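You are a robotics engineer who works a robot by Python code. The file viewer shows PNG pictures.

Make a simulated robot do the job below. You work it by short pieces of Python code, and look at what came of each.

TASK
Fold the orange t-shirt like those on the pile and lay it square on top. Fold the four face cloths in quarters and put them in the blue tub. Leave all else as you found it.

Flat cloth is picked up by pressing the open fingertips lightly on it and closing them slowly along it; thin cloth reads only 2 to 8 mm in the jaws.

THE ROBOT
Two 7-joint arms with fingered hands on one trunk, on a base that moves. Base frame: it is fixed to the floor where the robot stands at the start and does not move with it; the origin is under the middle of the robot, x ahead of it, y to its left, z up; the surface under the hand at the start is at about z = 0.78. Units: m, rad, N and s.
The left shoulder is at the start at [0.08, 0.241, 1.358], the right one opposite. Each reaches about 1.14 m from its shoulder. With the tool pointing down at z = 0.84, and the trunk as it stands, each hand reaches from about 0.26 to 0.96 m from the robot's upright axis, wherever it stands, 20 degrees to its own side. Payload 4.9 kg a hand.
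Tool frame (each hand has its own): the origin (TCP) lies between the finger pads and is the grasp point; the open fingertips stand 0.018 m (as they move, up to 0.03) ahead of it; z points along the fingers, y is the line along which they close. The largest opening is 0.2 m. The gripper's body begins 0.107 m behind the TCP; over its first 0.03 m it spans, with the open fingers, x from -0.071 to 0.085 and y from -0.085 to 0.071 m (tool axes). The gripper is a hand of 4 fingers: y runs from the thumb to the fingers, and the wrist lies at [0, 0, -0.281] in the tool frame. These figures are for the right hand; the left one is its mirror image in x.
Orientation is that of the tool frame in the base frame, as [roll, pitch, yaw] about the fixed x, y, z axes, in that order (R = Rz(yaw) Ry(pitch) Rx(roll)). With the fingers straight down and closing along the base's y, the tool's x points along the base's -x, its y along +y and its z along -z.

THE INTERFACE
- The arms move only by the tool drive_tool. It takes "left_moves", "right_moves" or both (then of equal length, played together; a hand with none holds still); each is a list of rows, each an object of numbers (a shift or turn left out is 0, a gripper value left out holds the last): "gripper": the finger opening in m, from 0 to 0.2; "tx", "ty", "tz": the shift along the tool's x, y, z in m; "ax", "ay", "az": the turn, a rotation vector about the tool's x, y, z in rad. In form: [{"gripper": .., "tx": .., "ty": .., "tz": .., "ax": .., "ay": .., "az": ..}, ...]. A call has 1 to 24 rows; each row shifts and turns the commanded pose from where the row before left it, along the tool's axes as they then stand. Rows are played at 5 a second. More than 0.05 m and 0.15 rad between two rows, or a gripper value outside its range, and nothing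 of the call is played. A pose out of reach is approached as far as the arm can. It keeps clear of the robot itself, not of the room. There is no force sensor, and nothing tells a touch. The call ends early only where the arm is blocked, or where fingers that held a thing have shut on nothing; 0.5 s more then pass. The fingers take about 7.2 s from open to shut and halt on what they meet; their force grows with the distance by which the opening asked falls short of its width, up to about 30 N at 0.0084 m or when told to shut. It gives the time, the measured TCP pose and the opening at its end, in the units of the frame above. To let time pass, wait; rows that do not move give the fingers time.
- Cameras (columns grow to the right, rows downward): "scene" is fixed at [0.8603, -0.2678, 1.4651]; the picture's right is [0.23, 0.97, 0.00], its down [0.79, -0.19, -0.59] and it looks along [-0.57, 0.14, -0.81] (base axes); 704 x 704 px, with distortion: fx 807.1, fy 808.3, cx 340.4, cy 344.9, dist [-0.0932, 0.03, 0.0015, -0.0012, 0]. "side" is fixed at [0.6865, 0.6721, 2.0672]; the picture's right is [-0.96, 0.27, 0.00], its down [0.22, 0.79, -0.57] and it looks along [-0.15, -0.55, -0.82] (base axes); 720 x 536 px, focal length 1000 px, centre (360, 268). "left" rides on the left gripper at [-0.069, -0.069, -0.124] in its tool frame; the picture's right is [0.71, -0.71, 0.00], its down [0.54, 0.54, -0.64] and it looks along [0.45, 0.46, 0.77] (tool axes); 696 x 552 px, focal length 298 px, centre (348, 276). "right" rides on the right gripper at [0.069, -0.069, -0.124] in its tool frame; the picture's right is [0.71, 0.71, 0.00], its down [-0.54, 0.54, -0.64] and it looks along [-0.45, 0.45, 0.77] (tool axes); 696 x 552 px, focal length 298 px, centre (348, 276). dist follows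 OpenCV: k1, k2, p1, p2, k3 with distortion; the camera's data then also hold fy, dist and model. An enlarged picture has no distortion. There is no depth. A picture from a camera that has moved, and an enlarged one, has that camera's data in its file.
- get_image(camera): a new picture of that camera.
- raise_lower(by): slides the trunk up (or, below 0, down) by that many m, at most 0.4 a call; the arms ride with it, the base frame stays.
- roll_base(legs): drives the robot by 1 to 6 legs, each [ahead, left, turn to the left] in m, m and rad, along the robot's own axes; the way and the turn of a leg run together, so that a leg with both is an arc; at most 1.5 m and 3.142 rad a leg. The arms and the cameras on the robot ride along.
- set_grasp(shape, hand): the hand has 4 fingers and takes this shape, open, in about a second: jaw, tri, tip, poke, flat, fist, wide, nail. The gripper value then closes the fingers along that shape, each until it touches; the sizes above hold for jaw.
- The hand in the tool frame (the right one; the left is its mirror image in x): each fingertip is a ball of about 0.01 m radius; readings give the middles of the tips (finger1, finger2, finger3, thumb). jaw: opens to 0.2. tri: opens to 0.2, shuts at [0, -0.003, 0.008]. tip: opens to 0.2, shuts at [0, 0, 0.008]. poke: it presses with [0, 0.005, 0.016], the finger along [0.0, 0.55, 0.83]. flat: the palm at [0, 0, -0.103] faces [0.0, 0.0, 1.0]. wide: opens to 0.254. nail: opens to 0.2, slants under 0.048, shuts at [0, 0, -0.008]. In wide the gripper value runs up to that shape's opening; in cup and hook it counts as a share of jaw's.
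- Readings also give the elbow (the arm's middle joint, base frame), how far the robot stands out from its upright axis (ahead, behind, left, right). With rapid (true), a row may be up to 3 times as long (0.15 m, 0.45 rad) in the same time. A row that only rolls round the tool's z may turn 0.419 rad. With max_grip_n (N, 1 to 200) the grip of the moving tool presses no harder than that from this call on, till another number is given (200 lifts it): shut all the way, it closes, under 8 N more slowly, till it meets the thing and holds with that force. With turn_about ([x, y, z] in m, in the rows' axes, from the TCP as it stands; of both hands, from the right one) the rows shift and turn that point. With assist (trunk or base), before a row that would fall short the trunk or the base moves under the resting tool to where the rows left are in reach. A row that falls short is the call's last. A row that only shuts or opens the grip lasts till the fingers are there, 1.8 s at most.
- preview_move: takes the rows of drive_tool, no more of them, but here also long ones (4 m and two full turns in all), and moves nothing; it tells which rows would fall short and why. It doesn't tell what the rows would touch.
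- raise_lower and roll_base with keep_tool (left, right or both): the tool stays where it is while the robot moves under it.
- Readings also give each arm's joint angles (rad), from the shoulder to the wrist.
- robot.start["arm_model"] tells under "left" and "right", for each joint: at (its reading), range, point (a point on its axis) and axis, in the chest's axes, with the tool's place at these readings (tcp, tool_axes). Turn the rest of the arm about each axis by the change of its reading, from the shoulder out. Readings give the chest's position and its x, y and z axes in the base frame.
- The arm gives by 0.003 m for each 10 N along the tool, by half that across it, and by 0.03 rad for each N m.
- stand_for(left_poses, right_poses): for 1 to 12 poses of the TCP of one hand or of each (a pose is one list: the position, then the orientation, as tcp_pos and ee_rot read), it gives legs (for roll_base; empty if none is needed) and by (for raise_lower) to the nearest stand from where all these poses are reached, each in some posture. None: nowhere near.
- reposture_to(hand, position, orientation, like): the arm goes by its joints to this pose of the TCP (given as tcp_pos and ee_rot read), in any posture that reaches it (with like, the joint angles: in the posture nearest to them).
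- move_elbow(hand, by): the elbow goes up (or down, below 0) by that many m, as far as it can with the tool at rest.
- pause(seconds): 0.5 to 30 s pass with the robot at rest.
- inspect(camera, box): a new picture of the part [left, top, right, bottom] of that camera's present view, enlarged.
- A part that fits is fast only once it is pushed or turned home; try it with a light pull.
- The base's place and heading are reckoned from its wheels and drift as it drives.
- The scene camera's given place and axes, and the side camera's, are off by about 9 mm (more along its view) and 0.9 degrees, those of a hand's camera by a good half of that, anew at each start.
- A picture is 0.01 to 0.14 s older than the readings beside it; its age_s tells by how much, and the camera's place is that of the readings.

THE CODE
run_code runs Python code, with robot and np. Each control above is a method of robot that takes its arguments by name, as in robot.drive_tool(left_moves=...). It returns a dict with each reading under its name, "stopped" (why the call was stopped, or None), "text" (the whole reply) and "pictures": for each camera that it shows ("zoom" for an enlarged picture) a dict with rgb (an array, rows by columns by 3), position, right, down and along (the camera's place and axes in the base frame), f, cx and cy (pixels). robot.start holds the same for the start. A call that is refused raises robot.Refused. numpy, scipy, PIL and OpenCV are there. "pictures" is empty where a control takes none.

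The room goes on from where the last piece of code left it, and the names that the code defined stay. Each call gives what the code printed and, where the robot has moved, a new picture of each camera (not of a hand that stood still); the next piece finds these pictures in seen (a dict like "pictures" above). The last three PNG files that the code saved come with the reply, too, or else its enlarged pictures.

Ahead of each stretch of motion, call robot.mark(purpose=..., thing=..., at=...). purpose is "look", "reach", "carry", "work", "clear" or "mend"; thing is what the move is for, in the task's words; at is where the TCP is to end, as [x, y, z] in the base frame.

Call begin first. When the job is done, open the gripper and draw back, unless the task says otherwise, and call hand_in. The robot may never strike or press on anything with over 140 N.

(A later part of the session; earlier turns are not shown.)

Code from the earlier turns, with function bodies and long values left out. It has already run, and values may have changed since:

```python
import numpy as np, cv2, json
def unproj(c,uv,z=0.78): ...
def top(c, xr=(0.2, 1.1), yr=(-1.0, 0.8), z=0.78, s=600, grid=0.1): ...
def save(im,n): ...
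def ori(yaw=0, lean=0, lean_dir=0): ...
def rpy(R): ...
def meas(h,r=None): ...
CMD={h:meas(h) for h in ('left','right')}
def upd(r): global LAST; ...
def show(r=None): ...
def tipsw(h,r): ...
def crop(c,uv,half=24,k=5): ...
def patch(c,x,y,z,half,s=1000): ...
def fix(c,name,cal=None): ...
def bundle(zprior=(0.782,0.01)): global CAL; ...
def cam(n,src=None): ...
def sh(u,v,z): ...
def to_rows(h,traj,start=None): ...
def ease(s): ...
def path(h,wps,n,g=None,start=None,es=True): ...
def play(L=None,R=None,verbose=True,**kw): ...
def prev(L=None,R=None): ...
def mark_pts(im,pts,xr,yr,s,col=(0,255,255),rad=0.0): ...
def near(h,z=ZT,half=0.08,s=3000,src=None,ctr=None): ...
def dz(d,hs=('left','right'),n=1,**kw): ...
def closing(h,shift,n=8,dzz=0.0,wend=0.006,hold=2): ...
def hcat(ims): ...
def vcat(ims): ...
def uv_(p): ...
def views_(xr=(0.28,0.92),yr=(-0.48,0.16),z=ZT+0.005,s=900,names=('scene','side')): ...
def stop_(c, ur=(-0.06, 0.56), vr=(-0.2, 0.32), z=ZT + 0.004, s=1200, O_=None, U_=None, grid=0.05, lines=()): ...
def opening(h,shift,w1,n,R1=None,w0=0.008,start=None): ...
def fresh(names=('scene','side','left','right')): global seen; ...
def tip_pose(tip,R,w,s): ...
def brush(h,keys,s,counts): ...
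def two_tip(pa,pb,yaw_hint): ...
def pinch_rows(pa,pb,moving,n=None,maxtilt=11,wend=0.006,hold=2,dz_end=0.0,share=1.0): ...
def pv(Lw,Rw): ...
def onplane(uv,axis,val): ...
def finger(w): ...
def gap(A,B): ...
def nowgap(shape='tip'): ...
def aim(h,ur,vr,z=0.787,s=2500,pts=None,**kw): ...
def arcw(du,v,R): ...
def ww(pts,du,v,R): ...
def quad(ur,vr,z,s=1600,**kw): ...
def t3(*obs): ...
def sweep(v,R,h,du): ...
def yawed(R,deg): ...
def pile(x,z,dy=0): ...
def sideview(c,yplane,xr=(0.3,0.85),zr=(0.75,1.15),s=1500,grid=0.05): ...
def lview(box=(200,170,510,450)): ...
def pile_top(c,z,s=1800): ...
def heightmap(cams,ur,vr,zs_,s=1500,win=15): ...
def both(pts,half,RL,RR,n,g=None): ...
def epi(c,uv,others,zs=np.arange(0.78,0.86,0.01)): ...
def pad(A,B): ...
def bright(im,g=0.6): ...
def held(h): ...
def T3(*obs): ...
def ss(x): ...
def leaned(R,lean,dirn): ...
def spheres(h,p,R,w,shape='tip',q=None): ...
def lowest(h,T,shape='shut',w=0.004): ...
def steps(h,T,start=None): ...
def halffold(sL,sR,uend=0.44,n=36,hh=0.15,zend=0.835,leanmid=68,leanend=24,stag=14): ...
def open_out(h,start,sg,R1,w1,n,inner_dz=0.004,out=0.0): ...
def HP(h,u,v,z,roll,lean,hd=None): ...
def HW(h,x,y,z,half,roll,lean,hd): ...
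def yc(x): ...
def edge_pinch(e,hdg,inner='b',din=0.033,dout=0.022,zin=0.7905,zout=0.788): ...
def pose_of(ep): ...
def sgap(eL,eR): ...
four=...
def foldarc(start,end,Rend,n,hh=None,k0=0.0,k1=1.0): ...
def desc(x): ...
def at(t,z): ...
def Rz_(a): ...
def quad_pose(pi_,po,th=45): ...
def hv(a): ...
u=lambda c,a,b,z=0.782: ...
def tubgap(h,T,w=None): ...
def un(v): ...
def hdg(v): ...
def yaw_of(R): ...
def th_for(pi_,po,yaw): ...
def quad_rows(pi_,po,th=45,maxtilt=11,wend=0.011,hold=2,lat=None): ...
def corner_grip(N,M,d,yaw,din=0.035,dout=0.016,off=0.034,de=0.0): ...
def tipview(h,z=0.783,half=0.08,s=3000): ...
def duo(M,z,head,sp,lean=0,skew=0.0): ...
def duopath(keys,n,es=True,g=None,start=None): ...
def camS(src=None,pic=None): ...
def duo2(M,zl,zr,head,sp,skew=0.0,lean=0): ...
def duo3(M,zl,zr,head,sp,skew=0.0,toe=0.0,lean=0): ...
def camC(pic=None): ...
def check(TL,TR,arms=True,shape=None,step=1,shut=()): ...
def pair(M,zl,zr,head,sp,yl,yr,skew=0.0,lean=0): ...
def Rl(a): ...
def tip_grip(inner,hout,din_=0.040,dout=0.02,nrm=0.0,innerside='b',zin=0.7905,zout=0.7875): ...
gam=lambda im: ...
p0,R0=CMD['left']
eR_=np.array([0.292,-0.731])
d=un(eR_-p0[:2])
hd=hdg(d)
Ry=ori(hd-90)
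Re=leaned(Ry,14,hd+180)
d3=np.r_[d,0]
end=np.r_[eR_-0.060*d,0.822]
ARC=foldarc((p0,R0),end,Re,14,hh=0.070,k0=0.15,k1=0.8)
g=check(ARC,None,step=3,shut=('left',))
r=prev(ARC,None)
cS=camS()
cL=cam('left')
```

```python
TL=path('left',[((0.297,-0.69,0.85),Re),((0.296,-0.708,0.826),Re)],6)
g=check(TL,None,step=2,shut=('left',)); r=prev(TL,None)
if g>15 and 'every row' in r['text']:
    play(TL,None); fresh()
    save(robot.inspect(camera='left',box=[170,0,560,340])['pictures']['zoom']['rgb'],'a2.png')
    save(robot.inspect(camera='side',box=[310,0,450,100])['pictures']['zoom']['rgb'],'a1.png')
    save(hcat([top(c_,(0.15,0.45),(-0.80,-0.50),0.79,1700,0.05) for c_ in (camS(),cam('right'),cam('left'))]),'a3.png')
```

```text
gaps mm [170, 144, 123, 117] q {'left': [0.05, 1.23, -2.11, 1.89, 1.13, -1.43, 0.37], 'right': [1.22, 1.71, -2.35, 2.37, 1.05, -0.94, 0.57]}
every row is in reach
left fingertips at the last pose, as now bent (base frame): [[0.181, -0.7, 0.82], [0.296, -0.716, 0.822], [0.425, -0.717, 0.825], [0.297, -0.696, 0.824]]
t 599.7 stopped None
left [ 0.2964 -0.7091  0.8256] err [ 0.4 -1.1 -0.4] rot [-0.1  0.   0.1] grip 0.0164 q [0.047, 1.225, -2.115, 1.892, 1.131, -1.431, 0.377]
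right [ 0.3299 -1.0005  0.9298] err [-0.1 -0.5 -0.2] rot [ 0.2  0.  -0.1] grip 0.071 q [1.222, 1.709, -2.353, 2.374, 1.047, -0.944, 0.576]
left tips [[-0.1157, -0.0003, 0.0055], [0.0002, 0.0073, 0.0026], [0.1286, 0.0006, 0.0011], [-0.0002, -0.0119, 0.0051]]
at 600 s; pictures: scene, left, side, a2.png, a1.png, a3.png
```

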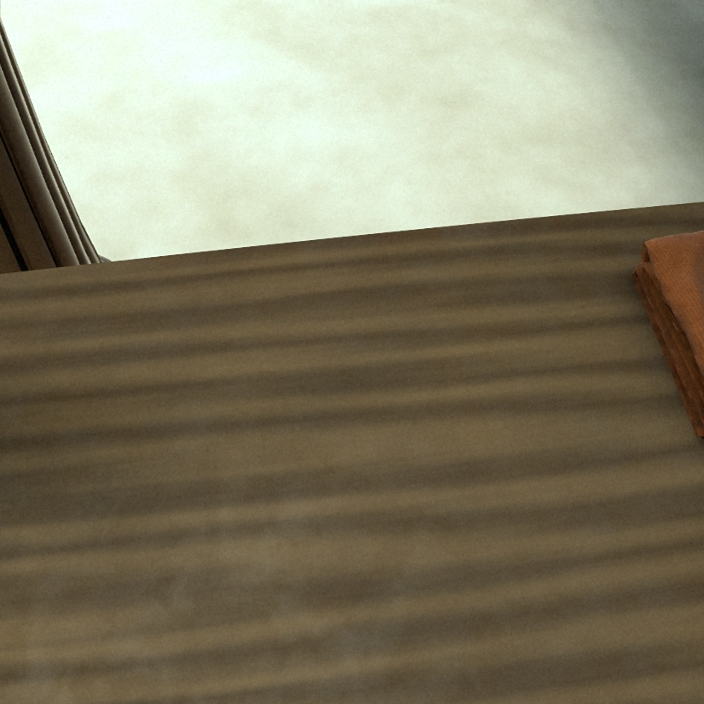

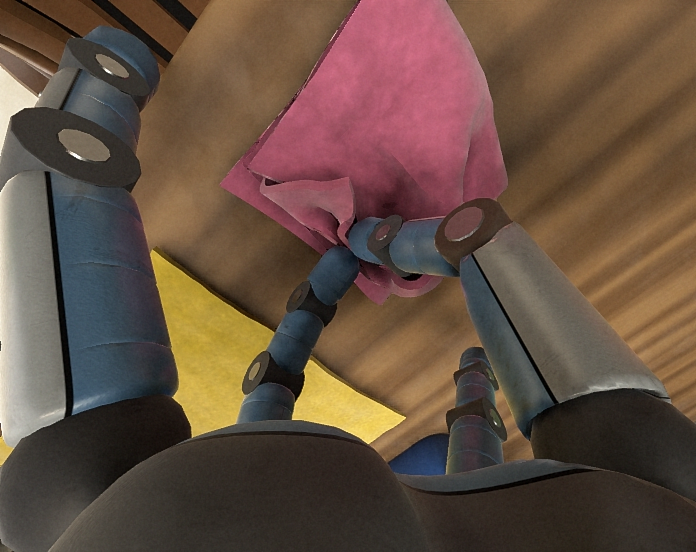

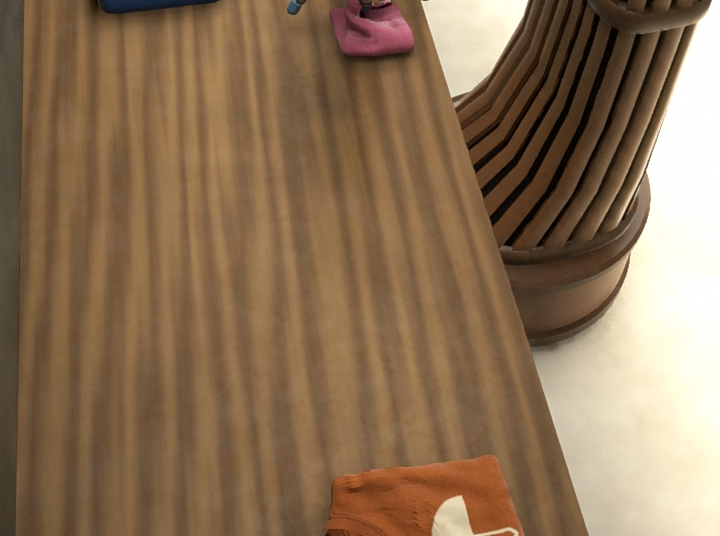

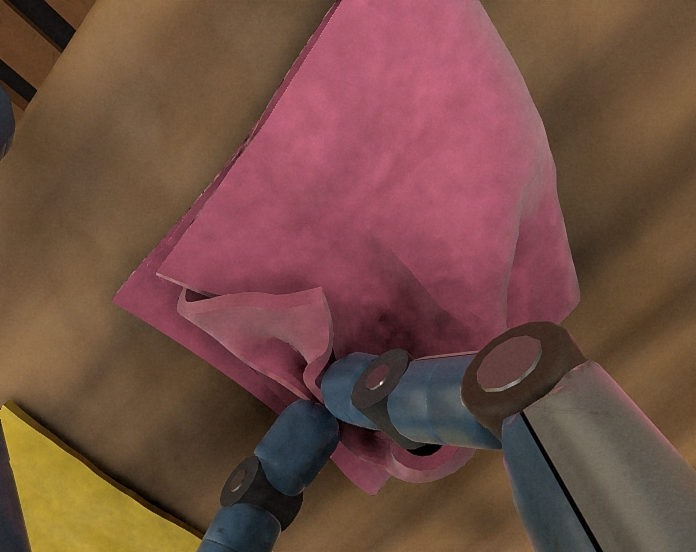

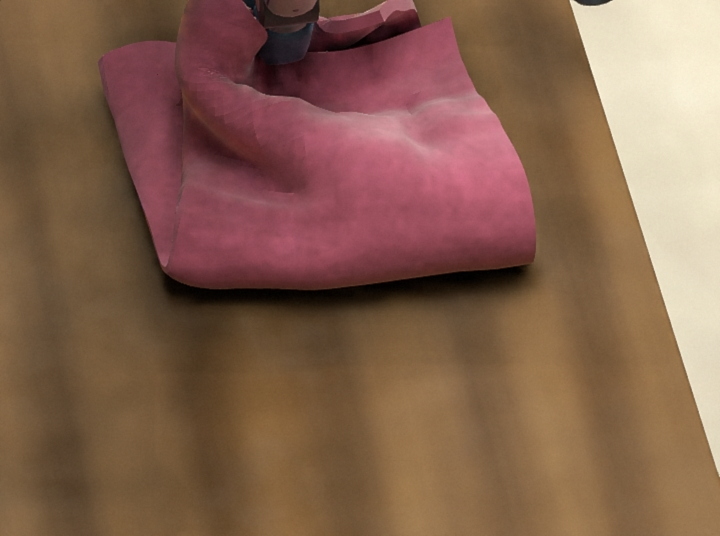

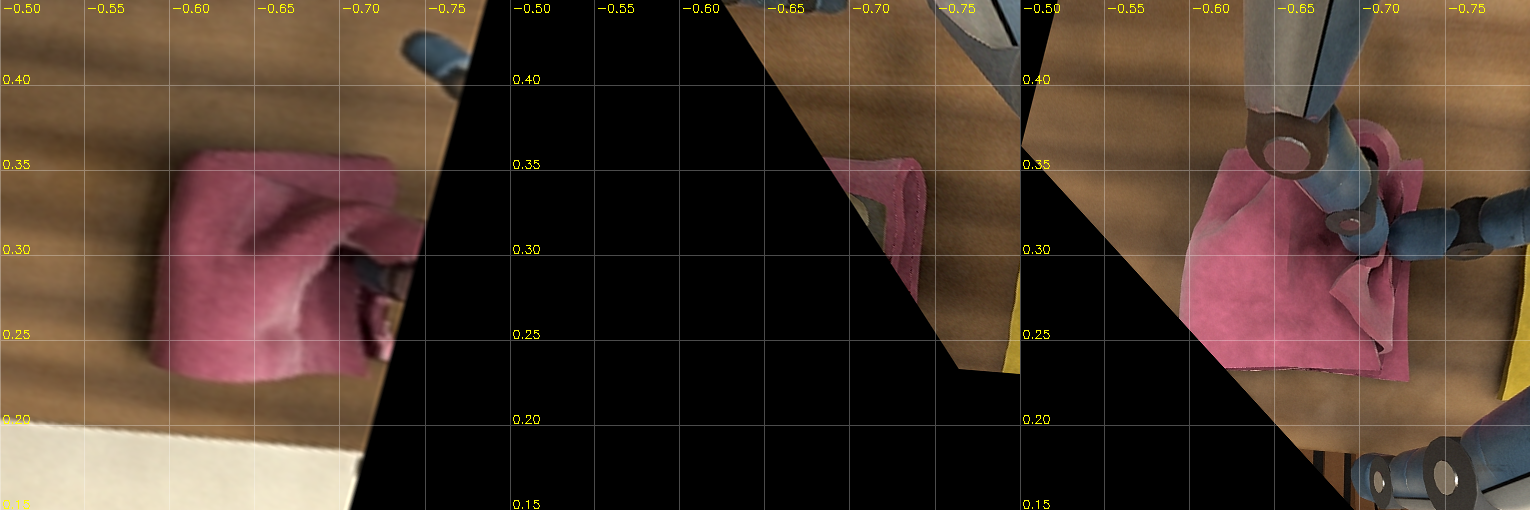

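```python
p0,R0=CMD['left']; t0=p0+R0@np.array([0,-0.012,0.008]); print(t0)
TL=brush('left',[(at(t0+0.008*d3,0.816),Re,0.004),(at(t0+0.014*d3,0.813),leaned(Ry,6,hd+180),0.034),(at(t0+0.05*d3,0.813),leaned(Ry,-4,hd+180),0.04),(at(t0+0.052*d3,0.845),leaned(Ry,-4,hd+180),0.04),(at(t0-0.06*d3,0.91),Ry,0.04)],-1,[2,5,3,2,6])
print(steps('left',TL)); print(lowest('left',TL,'tip',0.04))
g=check(TL,None,step=2); r=prev(TL,None)
if g>15 and 'every row' in r['text']:
    robot.mark(purpose='work',thing='pink face cloth',at=TL[9][0].round(3).tolist())
    play(TL,None); fresh()
    save(robot.inspect(camera='left',box=[150,60,460,320])['pictures']['zoom']['rgb'],'a2.png')
    save(robot.inspect(camera='side',box=[310,0,450,100])['pictures']['zoom']['rgb'],'a1.png')
    save(hcat([top(c_,(0.15,0.45),(-0.80,-0.50),0.795,1700,0.05) for c_ in (camS(),cam('right'),cam('left'))]),'a3.png')
```

```text
[ 0.2969 -0.6945  0.8211]
(np.float64(0.032), np.float64(0.058))
[0.797, 0.795, 0.798, 0.797, 0.796, 0.796, 0.797, 0.8, 0.802, 0.802, 0.815, 0.835, 0.848, 0.86, 0.872, 0.882, 0.892, 0.9]
gaps mm [112, 112, 115, 113, 100, 96, 95, 115, 159, 189] q {'left': [0.35, 1.36, -2.09, 2.24, 1.07, -1.32, 0.37], 'right': [1.22, 1.71, -2.35, 2.37, 1.05, -0.94, 0.57]}
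every row is in reach
left fingertips at the last pose, as now bent (base frame): [[0.184, -0.658, 0.912], [0.299, -0.674, 0.916], [0.428, -0.674, 0.917], [0.3, -0.654, 0.913]]
t 603.9 stopped None
left [ 0.2995 -0.6657  0.918 ] err [ 0.6 -1.2  0. ] rot [0.  0.2 0. ] grip 0.04 q [0.353, 1.353, -2.089, 2.238, 1.066, -1.318, 0.365]
right [ 0.3299 -1.0006  0.9297] err [-0.1 -0.6 -0.3] rot [ 0.2  0.  -0.1] grip 0.071 q [1.222, 1.707, -2.354, 2.372, 1.045, -0.942, 0.576]
left tips [[-0.1443, 0.0003, -0.0113], [-0.0004, 0.0294, 0.0076], [0.1462, 0.0002, -0.0126], [-0.0004, -0.0299, 0.0073]]
at 604 s; pictures: scene, left, side, a2.png, a1.png, a3.png
```

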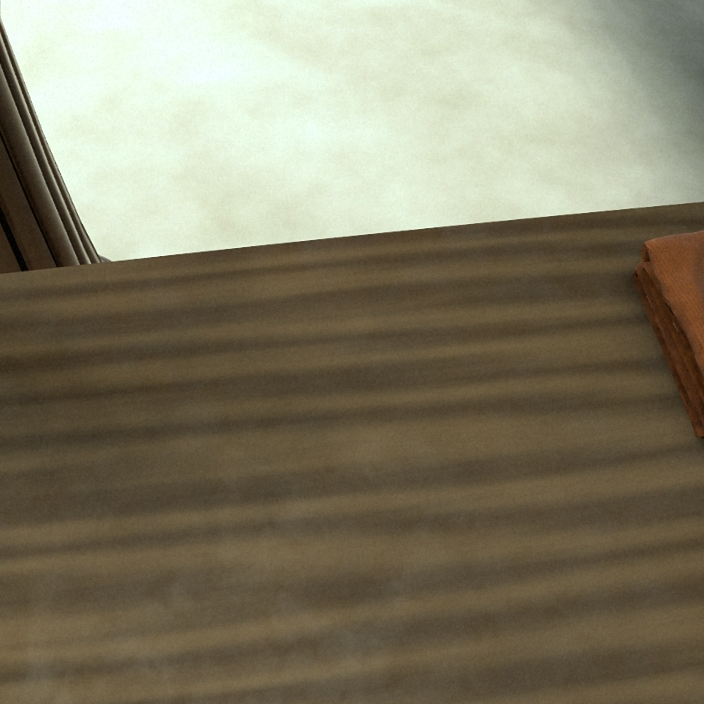

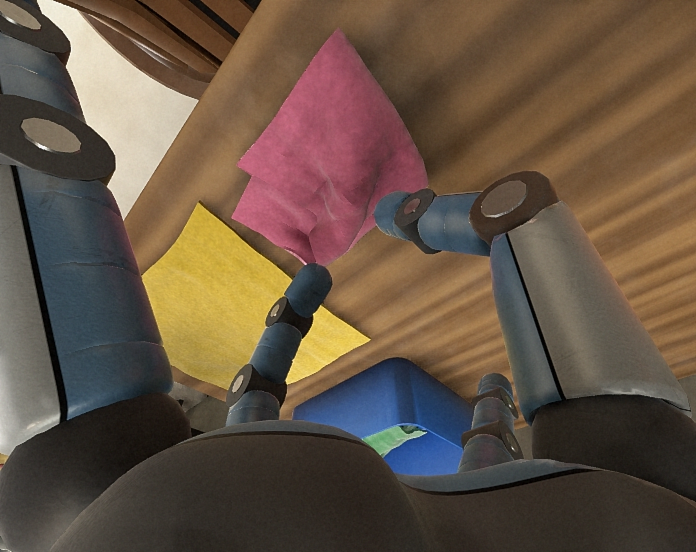

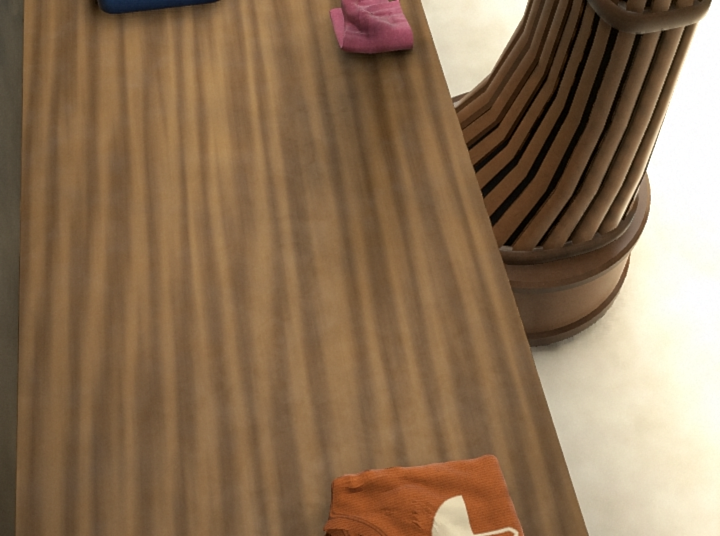

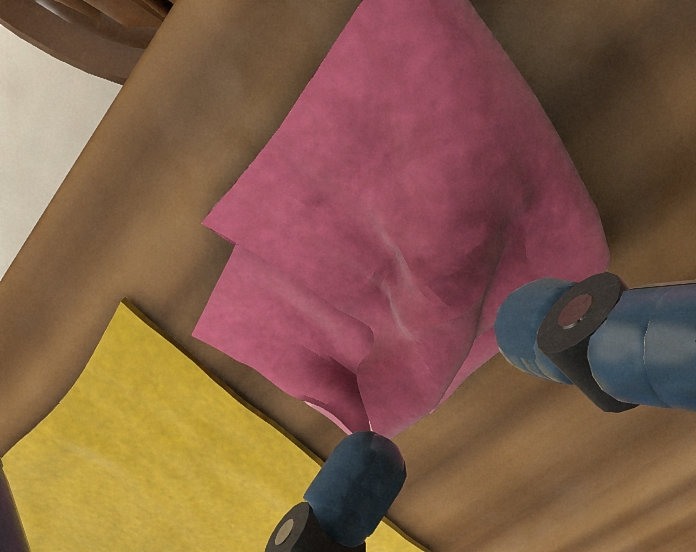

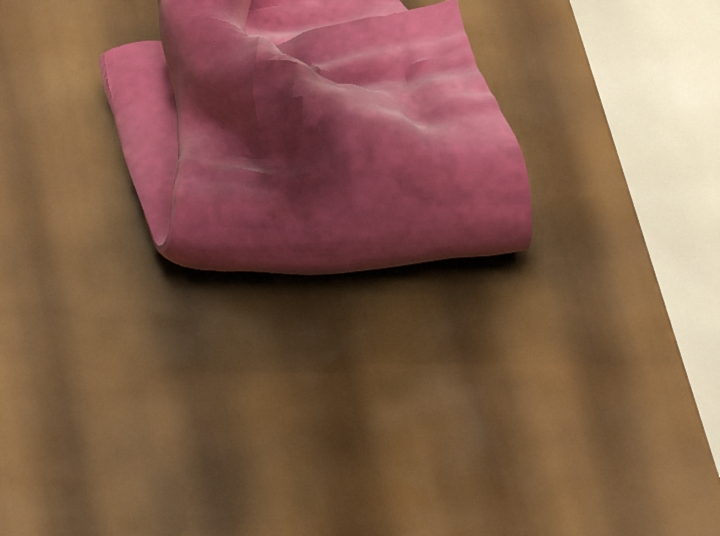

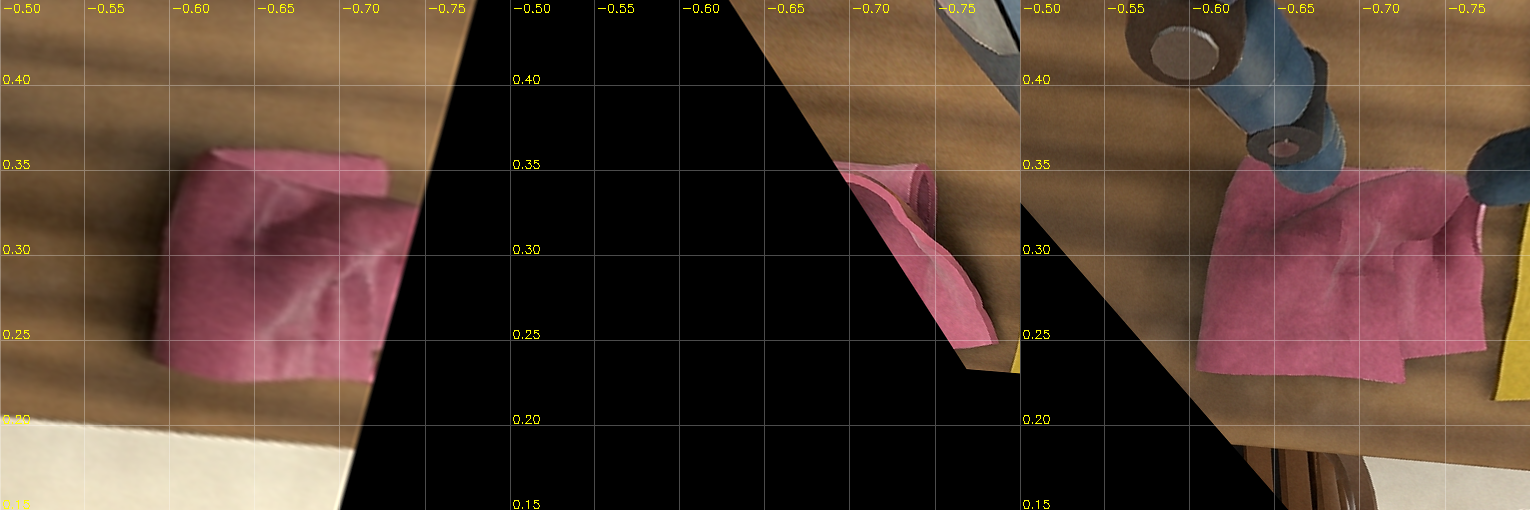

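```python
import inspect as _i
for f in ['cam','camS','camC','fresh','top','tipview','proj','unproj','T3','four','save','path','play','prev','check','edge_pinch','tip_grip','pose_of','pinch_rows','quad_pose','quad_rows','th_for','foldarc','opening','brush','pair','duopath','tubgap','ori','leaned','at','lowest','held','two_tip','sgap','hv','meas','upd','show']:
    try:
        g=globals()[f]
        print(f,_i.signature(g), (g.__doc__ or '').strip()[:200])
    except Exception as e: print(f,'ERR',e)
ims={c:robot.get_image(camera=c) for c in ['scene','left','right']}
print(ims['scene']['text'][:1500])
from PIL import Image
Image.fromarray(ims['scene']['pictures']['scene']['rgb']).save('a1.png')
Image.fromarray(ims['left']['pictures']['left']['rgb']).save('a2.png')
Image.fromarray(ims['right']['pictures']['right']['rgb']).save('a3.png')
```

```text
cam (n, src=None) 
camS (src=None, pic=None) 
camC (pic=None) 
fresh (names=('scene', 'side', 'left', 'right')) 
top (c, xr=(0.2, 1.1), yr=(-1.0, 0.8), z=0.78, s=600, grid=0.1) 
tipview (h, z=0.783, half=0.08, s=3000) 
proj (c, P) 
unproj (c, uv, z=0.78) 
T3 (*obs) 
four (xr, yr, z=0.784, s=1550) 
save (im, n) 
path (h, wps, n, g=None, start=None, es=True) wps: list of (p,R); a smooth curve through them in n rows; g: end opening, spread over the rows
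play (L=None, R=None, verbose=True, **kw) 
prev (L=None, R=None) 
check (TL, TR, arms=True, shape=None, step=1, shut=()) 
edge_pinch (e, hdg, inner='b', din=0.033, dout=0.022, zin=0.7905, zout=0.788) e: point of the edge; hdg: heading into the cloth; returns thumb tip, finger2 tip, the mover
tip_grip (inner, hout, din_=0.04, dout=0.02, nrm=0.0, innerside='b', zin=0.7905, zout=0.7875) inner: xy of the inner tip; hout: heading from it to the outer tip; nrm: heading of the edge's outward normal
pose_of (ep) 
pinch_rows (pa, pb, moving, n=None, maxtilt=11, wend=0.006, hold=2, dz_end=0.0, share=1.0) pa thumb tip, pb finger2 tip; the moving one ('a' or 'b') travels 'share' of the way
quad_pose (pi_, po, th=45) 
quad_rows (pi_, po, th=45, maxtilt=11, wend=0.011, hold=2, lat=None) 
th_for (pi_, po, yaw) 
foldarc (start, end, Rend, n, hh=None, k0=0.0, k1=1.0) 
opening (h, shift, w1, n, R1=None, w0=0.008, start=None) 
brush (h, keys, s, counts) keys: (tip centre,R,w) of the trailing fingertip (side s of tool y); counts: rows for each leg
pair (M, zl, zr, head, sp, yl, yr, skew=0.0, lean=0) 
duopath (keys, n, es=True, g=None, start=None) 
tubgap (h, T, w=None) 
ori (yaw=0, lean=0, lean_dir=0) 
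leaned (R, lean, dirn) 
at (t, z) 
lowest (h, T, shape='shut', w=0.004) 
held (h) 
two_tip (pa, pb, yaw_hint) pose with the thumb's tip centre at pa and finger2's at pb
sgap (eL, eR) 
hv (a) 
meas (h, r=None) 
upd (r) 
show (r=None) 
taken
at 604 s; pictures: a1.png, a2.png, a3.png
```

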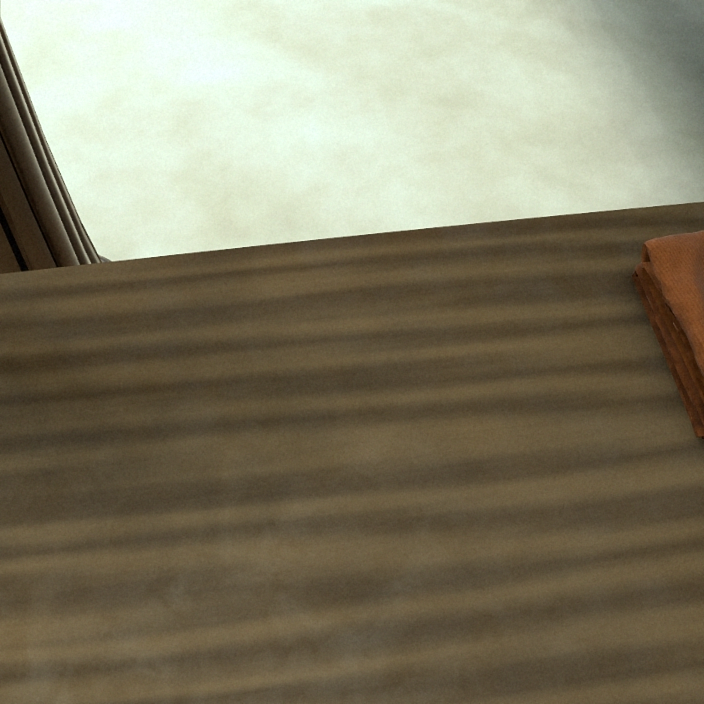

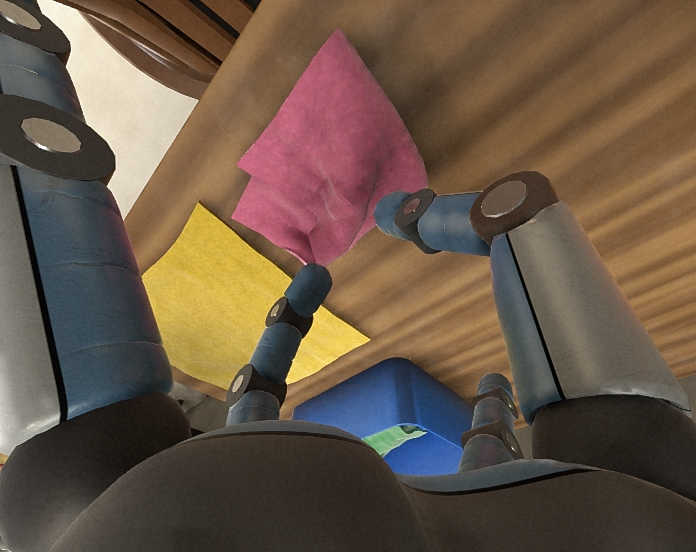

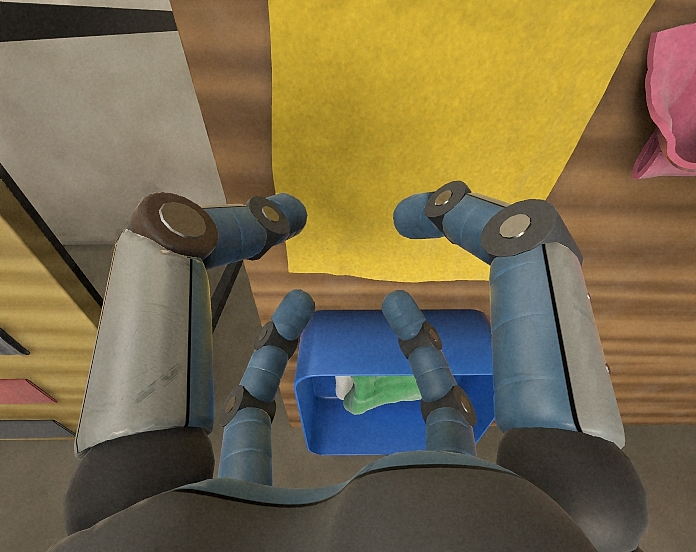

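```python
z=robot.inspect(camera='left',box=[200,10,460,290])
Image.fromarray(z['pictures']['zoom']['rgb']).save('a1.png')
z2=robot.inspect(camera='right',box=[560,0,696,200])
Image.fromarray(z2['pictures']['zoom']['rgb']).save('a2.png')
s=robot.get_image(camera='side')
Image.fromarray(s['pictures']['side']['rgb']).save('a3.png')
```

```text
at 604 s; pictures: a1.png, a2.png, a3.png
```

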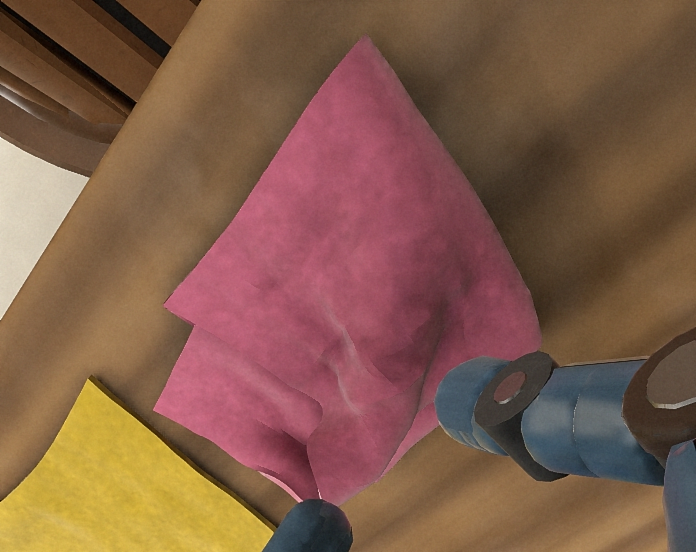

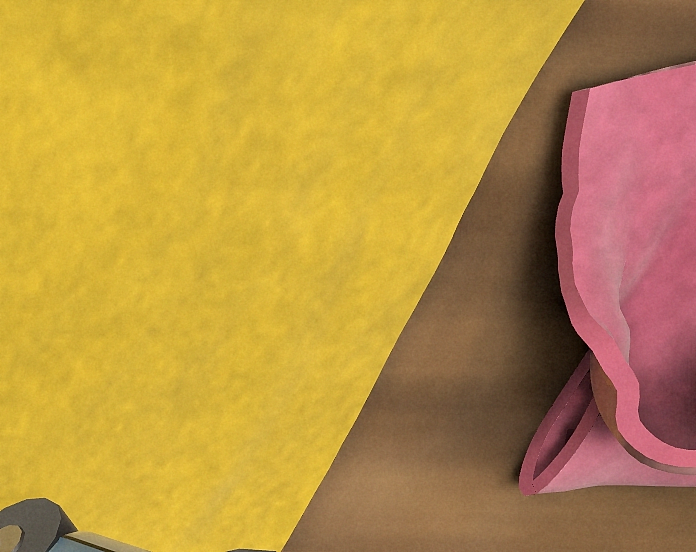

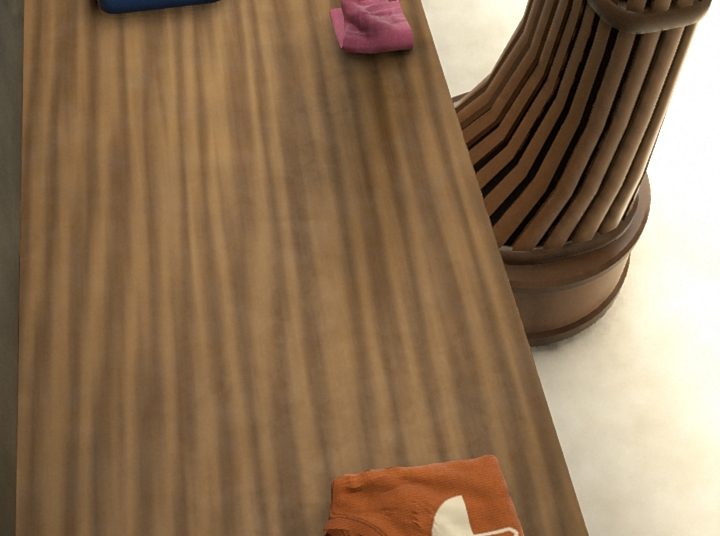

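```python
z=robot.inspect(camera='side',box=[310,0,440,80])
Image.fromarray(z['pictures']['zoom']['rgb']).save('a1.png')
show()
```

```text
t 603.9 stopped None
left [ 0.2995 -0.6657  0.918 ] err [ 0.6 -1.2  0. ] rot [0.  0.2 0. ] grip 0.04 q [0.353, 1.353, -2.089, 2.238, 1.066, -1.318, 0.365]
right [ 0.3299 -1.0006  0.9297] err [-0.1 -0.6 -0.3] rot [ 0.2  0.  -0.1] grip 0.071 q [1.222, 1.707, -2.354, 2.372, 1.045, -0.942, 0.576]
at 604 s; pictures: a1.png
```

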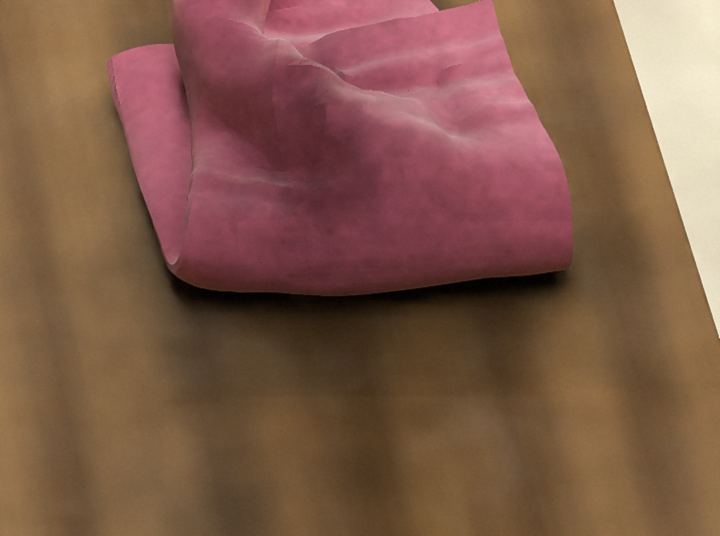

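```python
fresh()
zl=fix(robot.inspect(camera='left',box=[200,90,400,290])['pictures']['zoom'],'left')
zr=fix(robot.inspect(camera='right',box=[560,0,696,200])['pictures']['zoom'],'right')
zs=camS(pic=robot.inspect(camera='side',box=[310,0,440,80])['pictures']['zoom'])
save(zl['rgb'],'a1.png')
ims=epi(zr,[(573,92),(590,88),(562,195),(562,290),(600,375),(622,430),(680,468),(527,493),(588,352)],[zl])
save(ims[0],'a2.png')
save(four((0.17,0.42),(-0.82,-0.55),z=0.80,s=1800),'a3.png')
```

```text
at 604 s; pictures: a1.png, a2.png, a3.png
```

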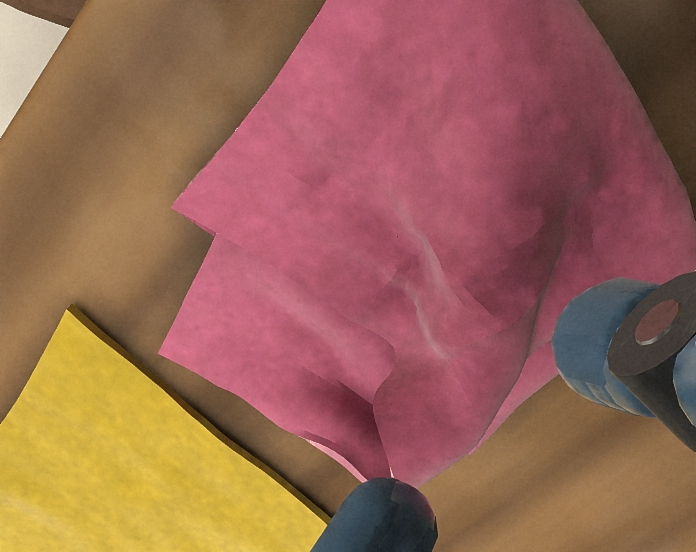

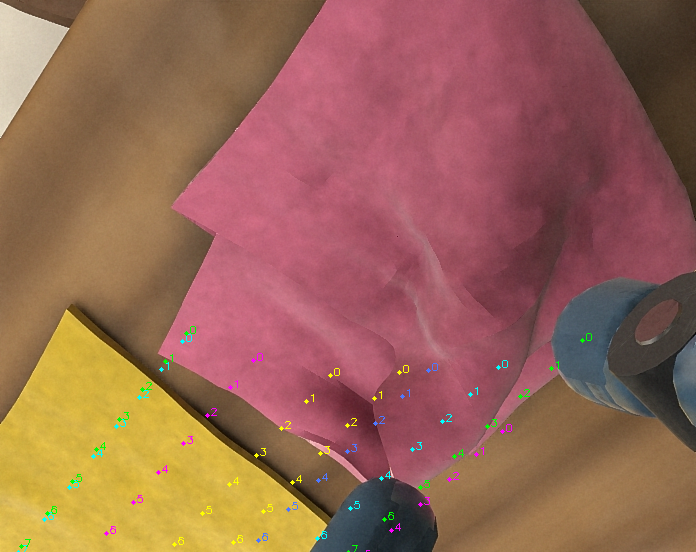

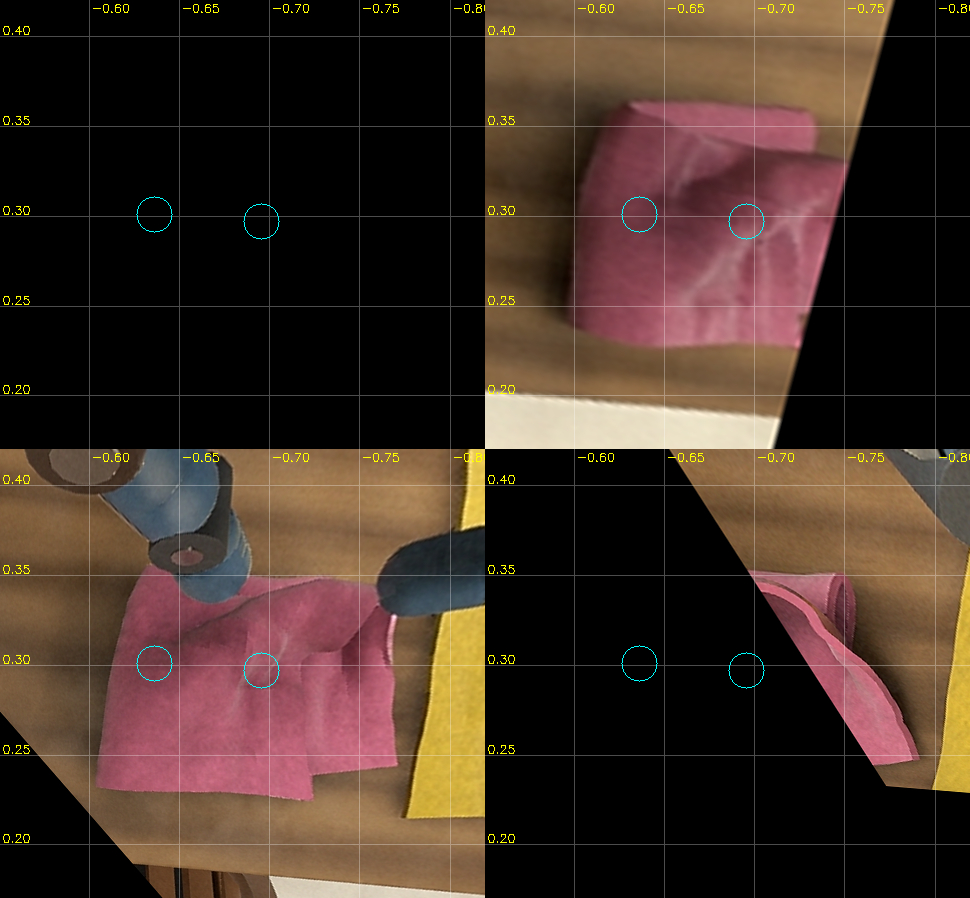

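```python
show()
print('L3 corner'); T3((zl,(160,353)),(zr,(573,92)))
for uv,h_ in (((562,195),0.0135),((562,290),0.021),((600,375),0.028),((680,468),0.042)): print('L3 edge',unproj(zr,np.array(uv,float),0.78+h_).round(4))
for uv in ((174,207),(215,233),(300,290),(350,320),(393,345),(375,405)): print('L4 edge',[unproj(zl,np.array(uv,float),z_).round(3).tolist() for z_ in (0.795,0.805,0.815)])
for uv in ((70,305),(150,378),(230,442),(325,518)): print('yellow',unproj(zl,np.array(uv,float),0.783).round(4))
for uv in ((583,3),(470,200),(375,375),(283,548)): print('yellow R',unproj(zr,np.array(uv,float),0.783).round(4))
for uv in ((520,485),(590,352)): print('bottom end',[unproj(zr,np.array(uv,float),z_).round(3).tolist() for z_ in (0.783,0.79)])
```

```text
t 603.9 stopped None
left [ 0.2995 -0.6657  0.918 ] err [ 0.6 -1.2  0. ] rot [0.  0.2 0. ] grip 0.04 q [0.353, 1.353, -2.089, 2.238, 1.066, -1.318, 0.365]
right [ 0.3299 -1.0006  0.9297] err [-0.1 -0.6 -0.3] rot [ 0.2  0.  -0.1] grip 0.071 q [1.222, 1.707, -2.354, 2.372, 1.045, -0.942, 0.576]
L3 corner
[ 0.2473 -0.7802  0.7864] uv [0.2473 0.7802] [array([4.4, 3.2]), array([ 3.9, -8.8])]
L3 edge [ 0.2703 -0.7765  0.7935]
L3 edge [ 0.2915 -0.7703  0.801 ]
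L3 edge [ 0.3129 -0.7535  0.808 ]
L3 edge [ 0.3361 -0.729   0.822 ]
L4 edge [[0.225, -0.726, 0.795], [0.226, -0.721, 0.805], [0.226, -0.716, 0.815]]
L4 edge [[0.239, -0.725, 0.795], [0.239, -0.72, 0.805], [0.239, -0.715, 0.815]]
L4 edge [[0.269, -0.723, 0.795], [0.267, -0.718, 0.805], [0.266, -0.713, 0.815]]
L4 edge [[0.287, -0.721, 0.795], [0.285, -0.716, 0.805], [0.283, -0.711, 0.815]]
L4 edge [[0.303, -0.719, 0.795], [0.3, -0.714, 0.805], [0.298, -0.71, 0.815]]
L4 edge [[0.312, -0.742, 0.795], [0.309, -0.737, 0.805], [0.306, -0.731, 0.815]]
yellow [ 0.2138 -0.7859  0.783 ]
yellow [ 0.2477 -0.7942  0.783 ]
yellow [ 0.284 -0.8    0.783]
yellow [ 0.3333 -0.8077  0.783 ]
yellow R [ 0.2319 -0.7849  0.783 ]
yellow R [ 0.2712 -0.7924  0.783 ]
yellow R [ 0.316  -0.7993  0.783 ]
yellow R [ 0.3734 -0.8074  0.783 ]
bottom end [[0.356, -0.735, 0.783], [0.353, -0.742, 0.79]]
bottom end [[0.315, -0.736, 0.783], [0.312, -0.743, 0.79]]
at 604 s; pictures: none, as the robot has not moved
```

```python
ep=edge_pinch((0.282,-0.774),90,'a',din=0.044,dout=0.0135,zin=0.795,zout=0.789)
p,R,w=pose_of(ep); print(ep,p,yaw_of(R),w)
TA=path('left',[(p+[0,0.012,0.06],R),(p+[0,0,0.02],R),(p,R)],9,g=w)
prev(TA); print(check(TA,None,step=2)); print(lowest('left',TA,'tip',w))
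robot.mark(purpose='mend',thing='pink face cloth',at=p.round(3).tolist())
play(TA[:7]); fresh()
save(tipview('left',0.793,0.07),'a1.png'); save(seen['left']['rgb'],'a2.png')
save(robot.inspect(camera='right',box=[496,0,696,200])['pictures']['zoom']['rgb'],'a3.png')
```

```text
(array([ 0.282, -0.73 ,  0.795]), array([ 0.282 , -0.7875,  0.789 ]), 'b') [ 0.282  -0.7596  0.8   ] -180.0 0.03781219594514637
every row is in reach
left fingertips at the last pose, as now bent (base frame): [[0.138, -0.762, 0.811], [0.282, -0.79, 0.789], [0.428, -0.762, 0.812], [0.282, -0.73, 0.795]]
gaps mm [177, 142, 106, 89, 95] q {'left': [0.03, 1.16, -2.09, 1.84, 1.05, -1.33, 0.43], 'right': [1.22, 1.71, -2.35, 2.37, 1.05, -0.94, 0.57]}
89
[0.896, 0.888, 0.877, 0.862, 0.845, 0.826, 0.806, 0.789, 0.779]
t 605.8 stopped None
left [ 0.2818 -0.76    0.827 ] err [-0.2 -0.9 -0.1] rot [ 0.2  0.1 -0. ] grip 0.0378 q [0.044, 1.18, -2.061, 1.894, 1.068, -1.368, 0.447]
right [ 0.3299 -1.0005  0.9299] err [-0.1 -0.5 -0.1] rot [ 0.2  0.  -0.1] grip 0.071 q [1.222, 1.709, -2.353, 2.374, 1.047, -0.944, 0.576]
left tips [[-0.1464, 0.0008, -0.013], [0.0005, 0.0289, 0.008], [0.1458, 0.0002, -0.013], [0.0003, -0.0288, 0.0087]]
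at 606 s; pictures: scene, left, side, a1.png, a2.png, a3.png
```

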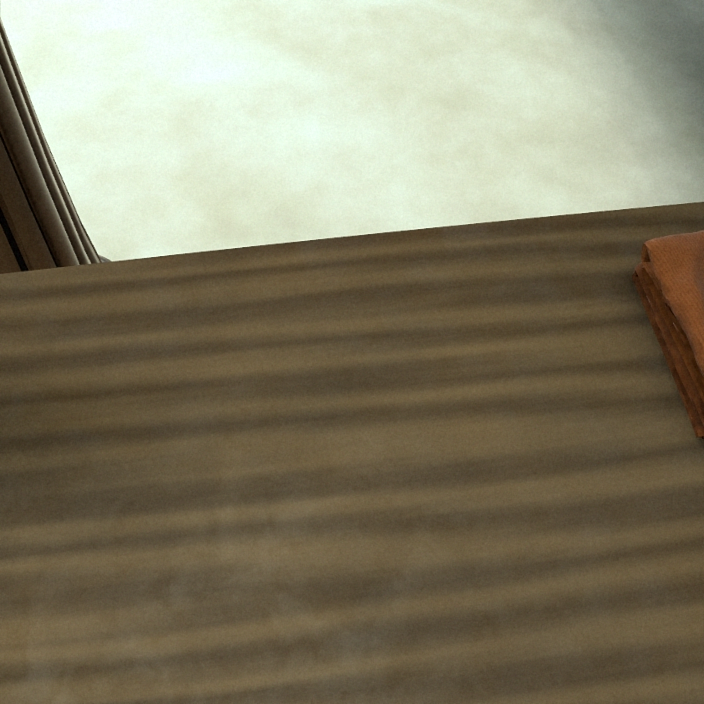

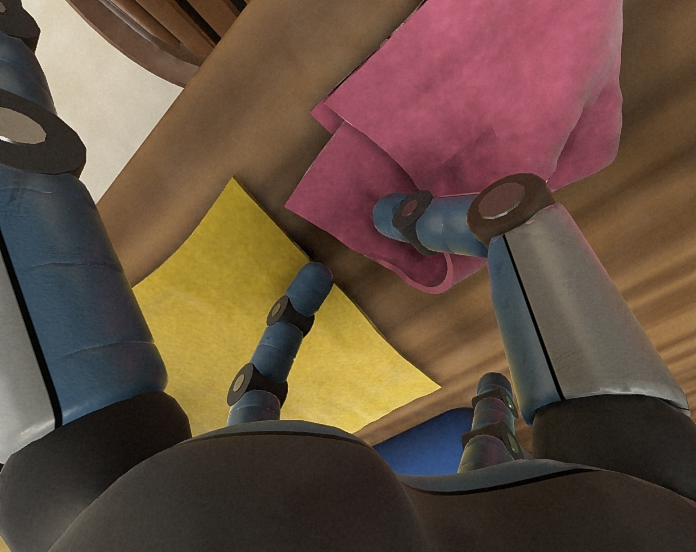

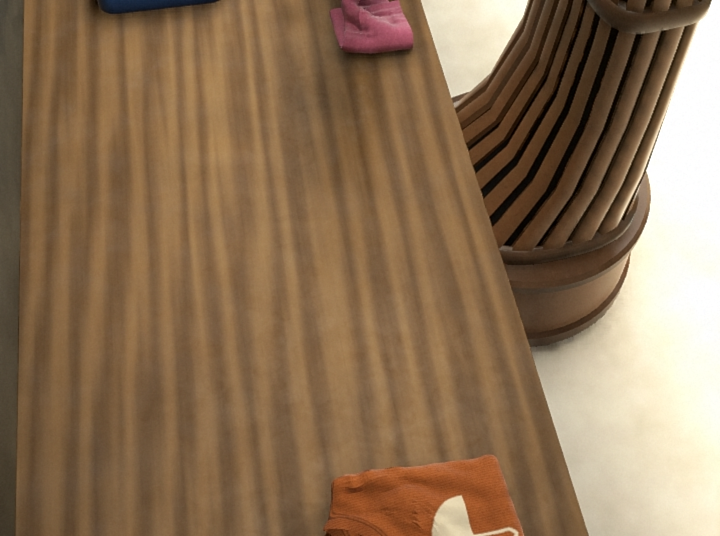

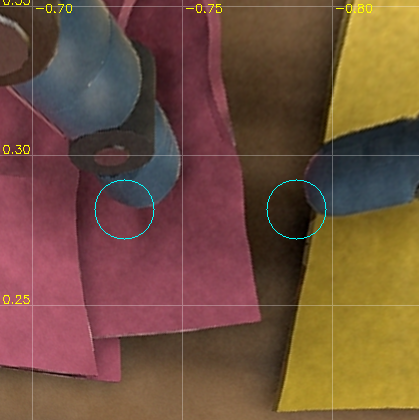

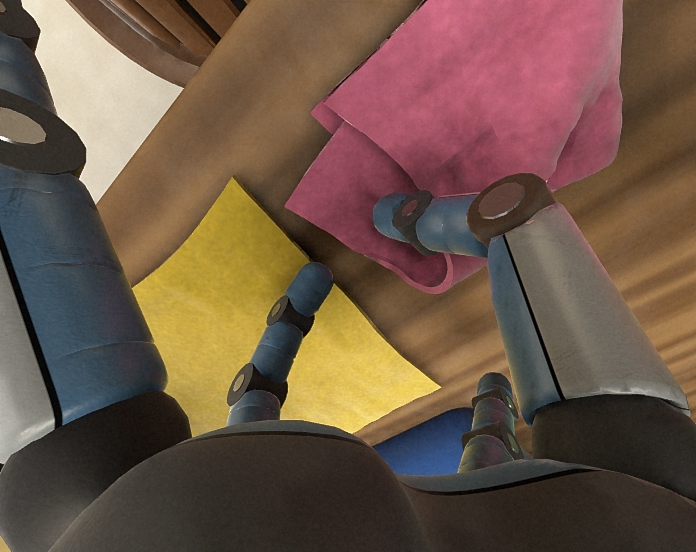

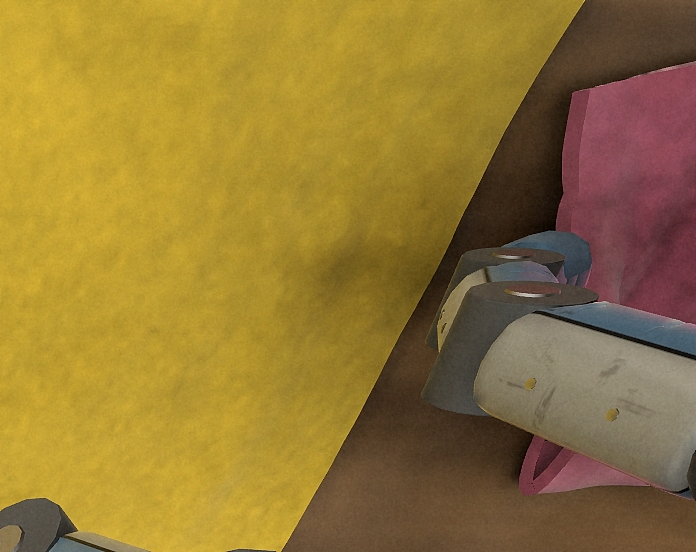

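```python
ep=edge_pinch((0.282,-0.772),90,'a',din=0.043,dout=0.0135,zin=0.795,zout=0.789)
p,R,w=pose_of(ep)
T1=path('left',[(p,R)],3,g=w)
T2=pinch_rows(*ep,maxtilt=14)
pe,Re,_=T2[-1]
end=np.array([0.292,-0.532,0.815]); Rend=leaned(ori(176),12,-90)
ARC=foldarc((pe,Re),end,Rend,16,hh=0.088)
for t in ARC[::3]: print(t[0].round(3))
prev(T1+T2+ARC); print(check(T1+T2+ARC,None,step=4))
play(T1+T2+ARC[:5]); fresh()
save(robot.inspect(camera='side',box=[310,0,440,100])['pictures']['zoom']['rgb'],'a1.png')
save(robot.inspect(camera='right',box=[496,0,696,200])['pictures']['zoom']['rgb'],'a3.png')
```

```text
[ 0.282 -0.743  0.809]
[ 0.283 -0.725  0.853]
[ 0.286 -0.664  0.891]
[ 0.289 -0.587  0.887]
[ 0.292 -0.541  0.848]
[ 0.292 -0.532  0.815]
every row is in reach
left fingertips at the last pose, as now bent (base frame): [[0.146, -0.52, 0.826], [0.29, -0.563, 0.813], [0.436, -0.54, 0.83], [0.294, -0.506, 0.801]]
gaps mm [91, 99, 90, 85, 111, 223, 328, 352] q {'left': [0.77, 1.35, -2.47, 2.24, 0.7, -0.88, 0.17], 'right': [1.22, 1.71, -2.35, 2.37, 1.05, -0.94, 0.57]}
85
t 610.4 stopped None
left [ 0.2835 -0.7105  0.8692] err [-0.1 -1.4  0.5] rot [ 0.1 -0.1  0. ] grip 0.0177 q [0.119, 1.258, -2.075, 2.032, 1.119, -1.433, 0.466]
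right [ 0.3299 -1.0008  0.9296] err [-0.1 -0.8 -0.4] rot [ 0.2  0.  -0.1] grip 0.071 q [1.222, 1.709, -2.354, 2.372, 1.045, -0.942, 0.576]
left tips [[-0.1159, -0.0002, 0.006], [-0.0002, 0.007, 0.0019], [0.1239, 0.0002, 0.0031], [-0.0003, -0.0121, 0.0047]]
at 610 s; pictures: scene, left, side, a1.png, a3.png
```

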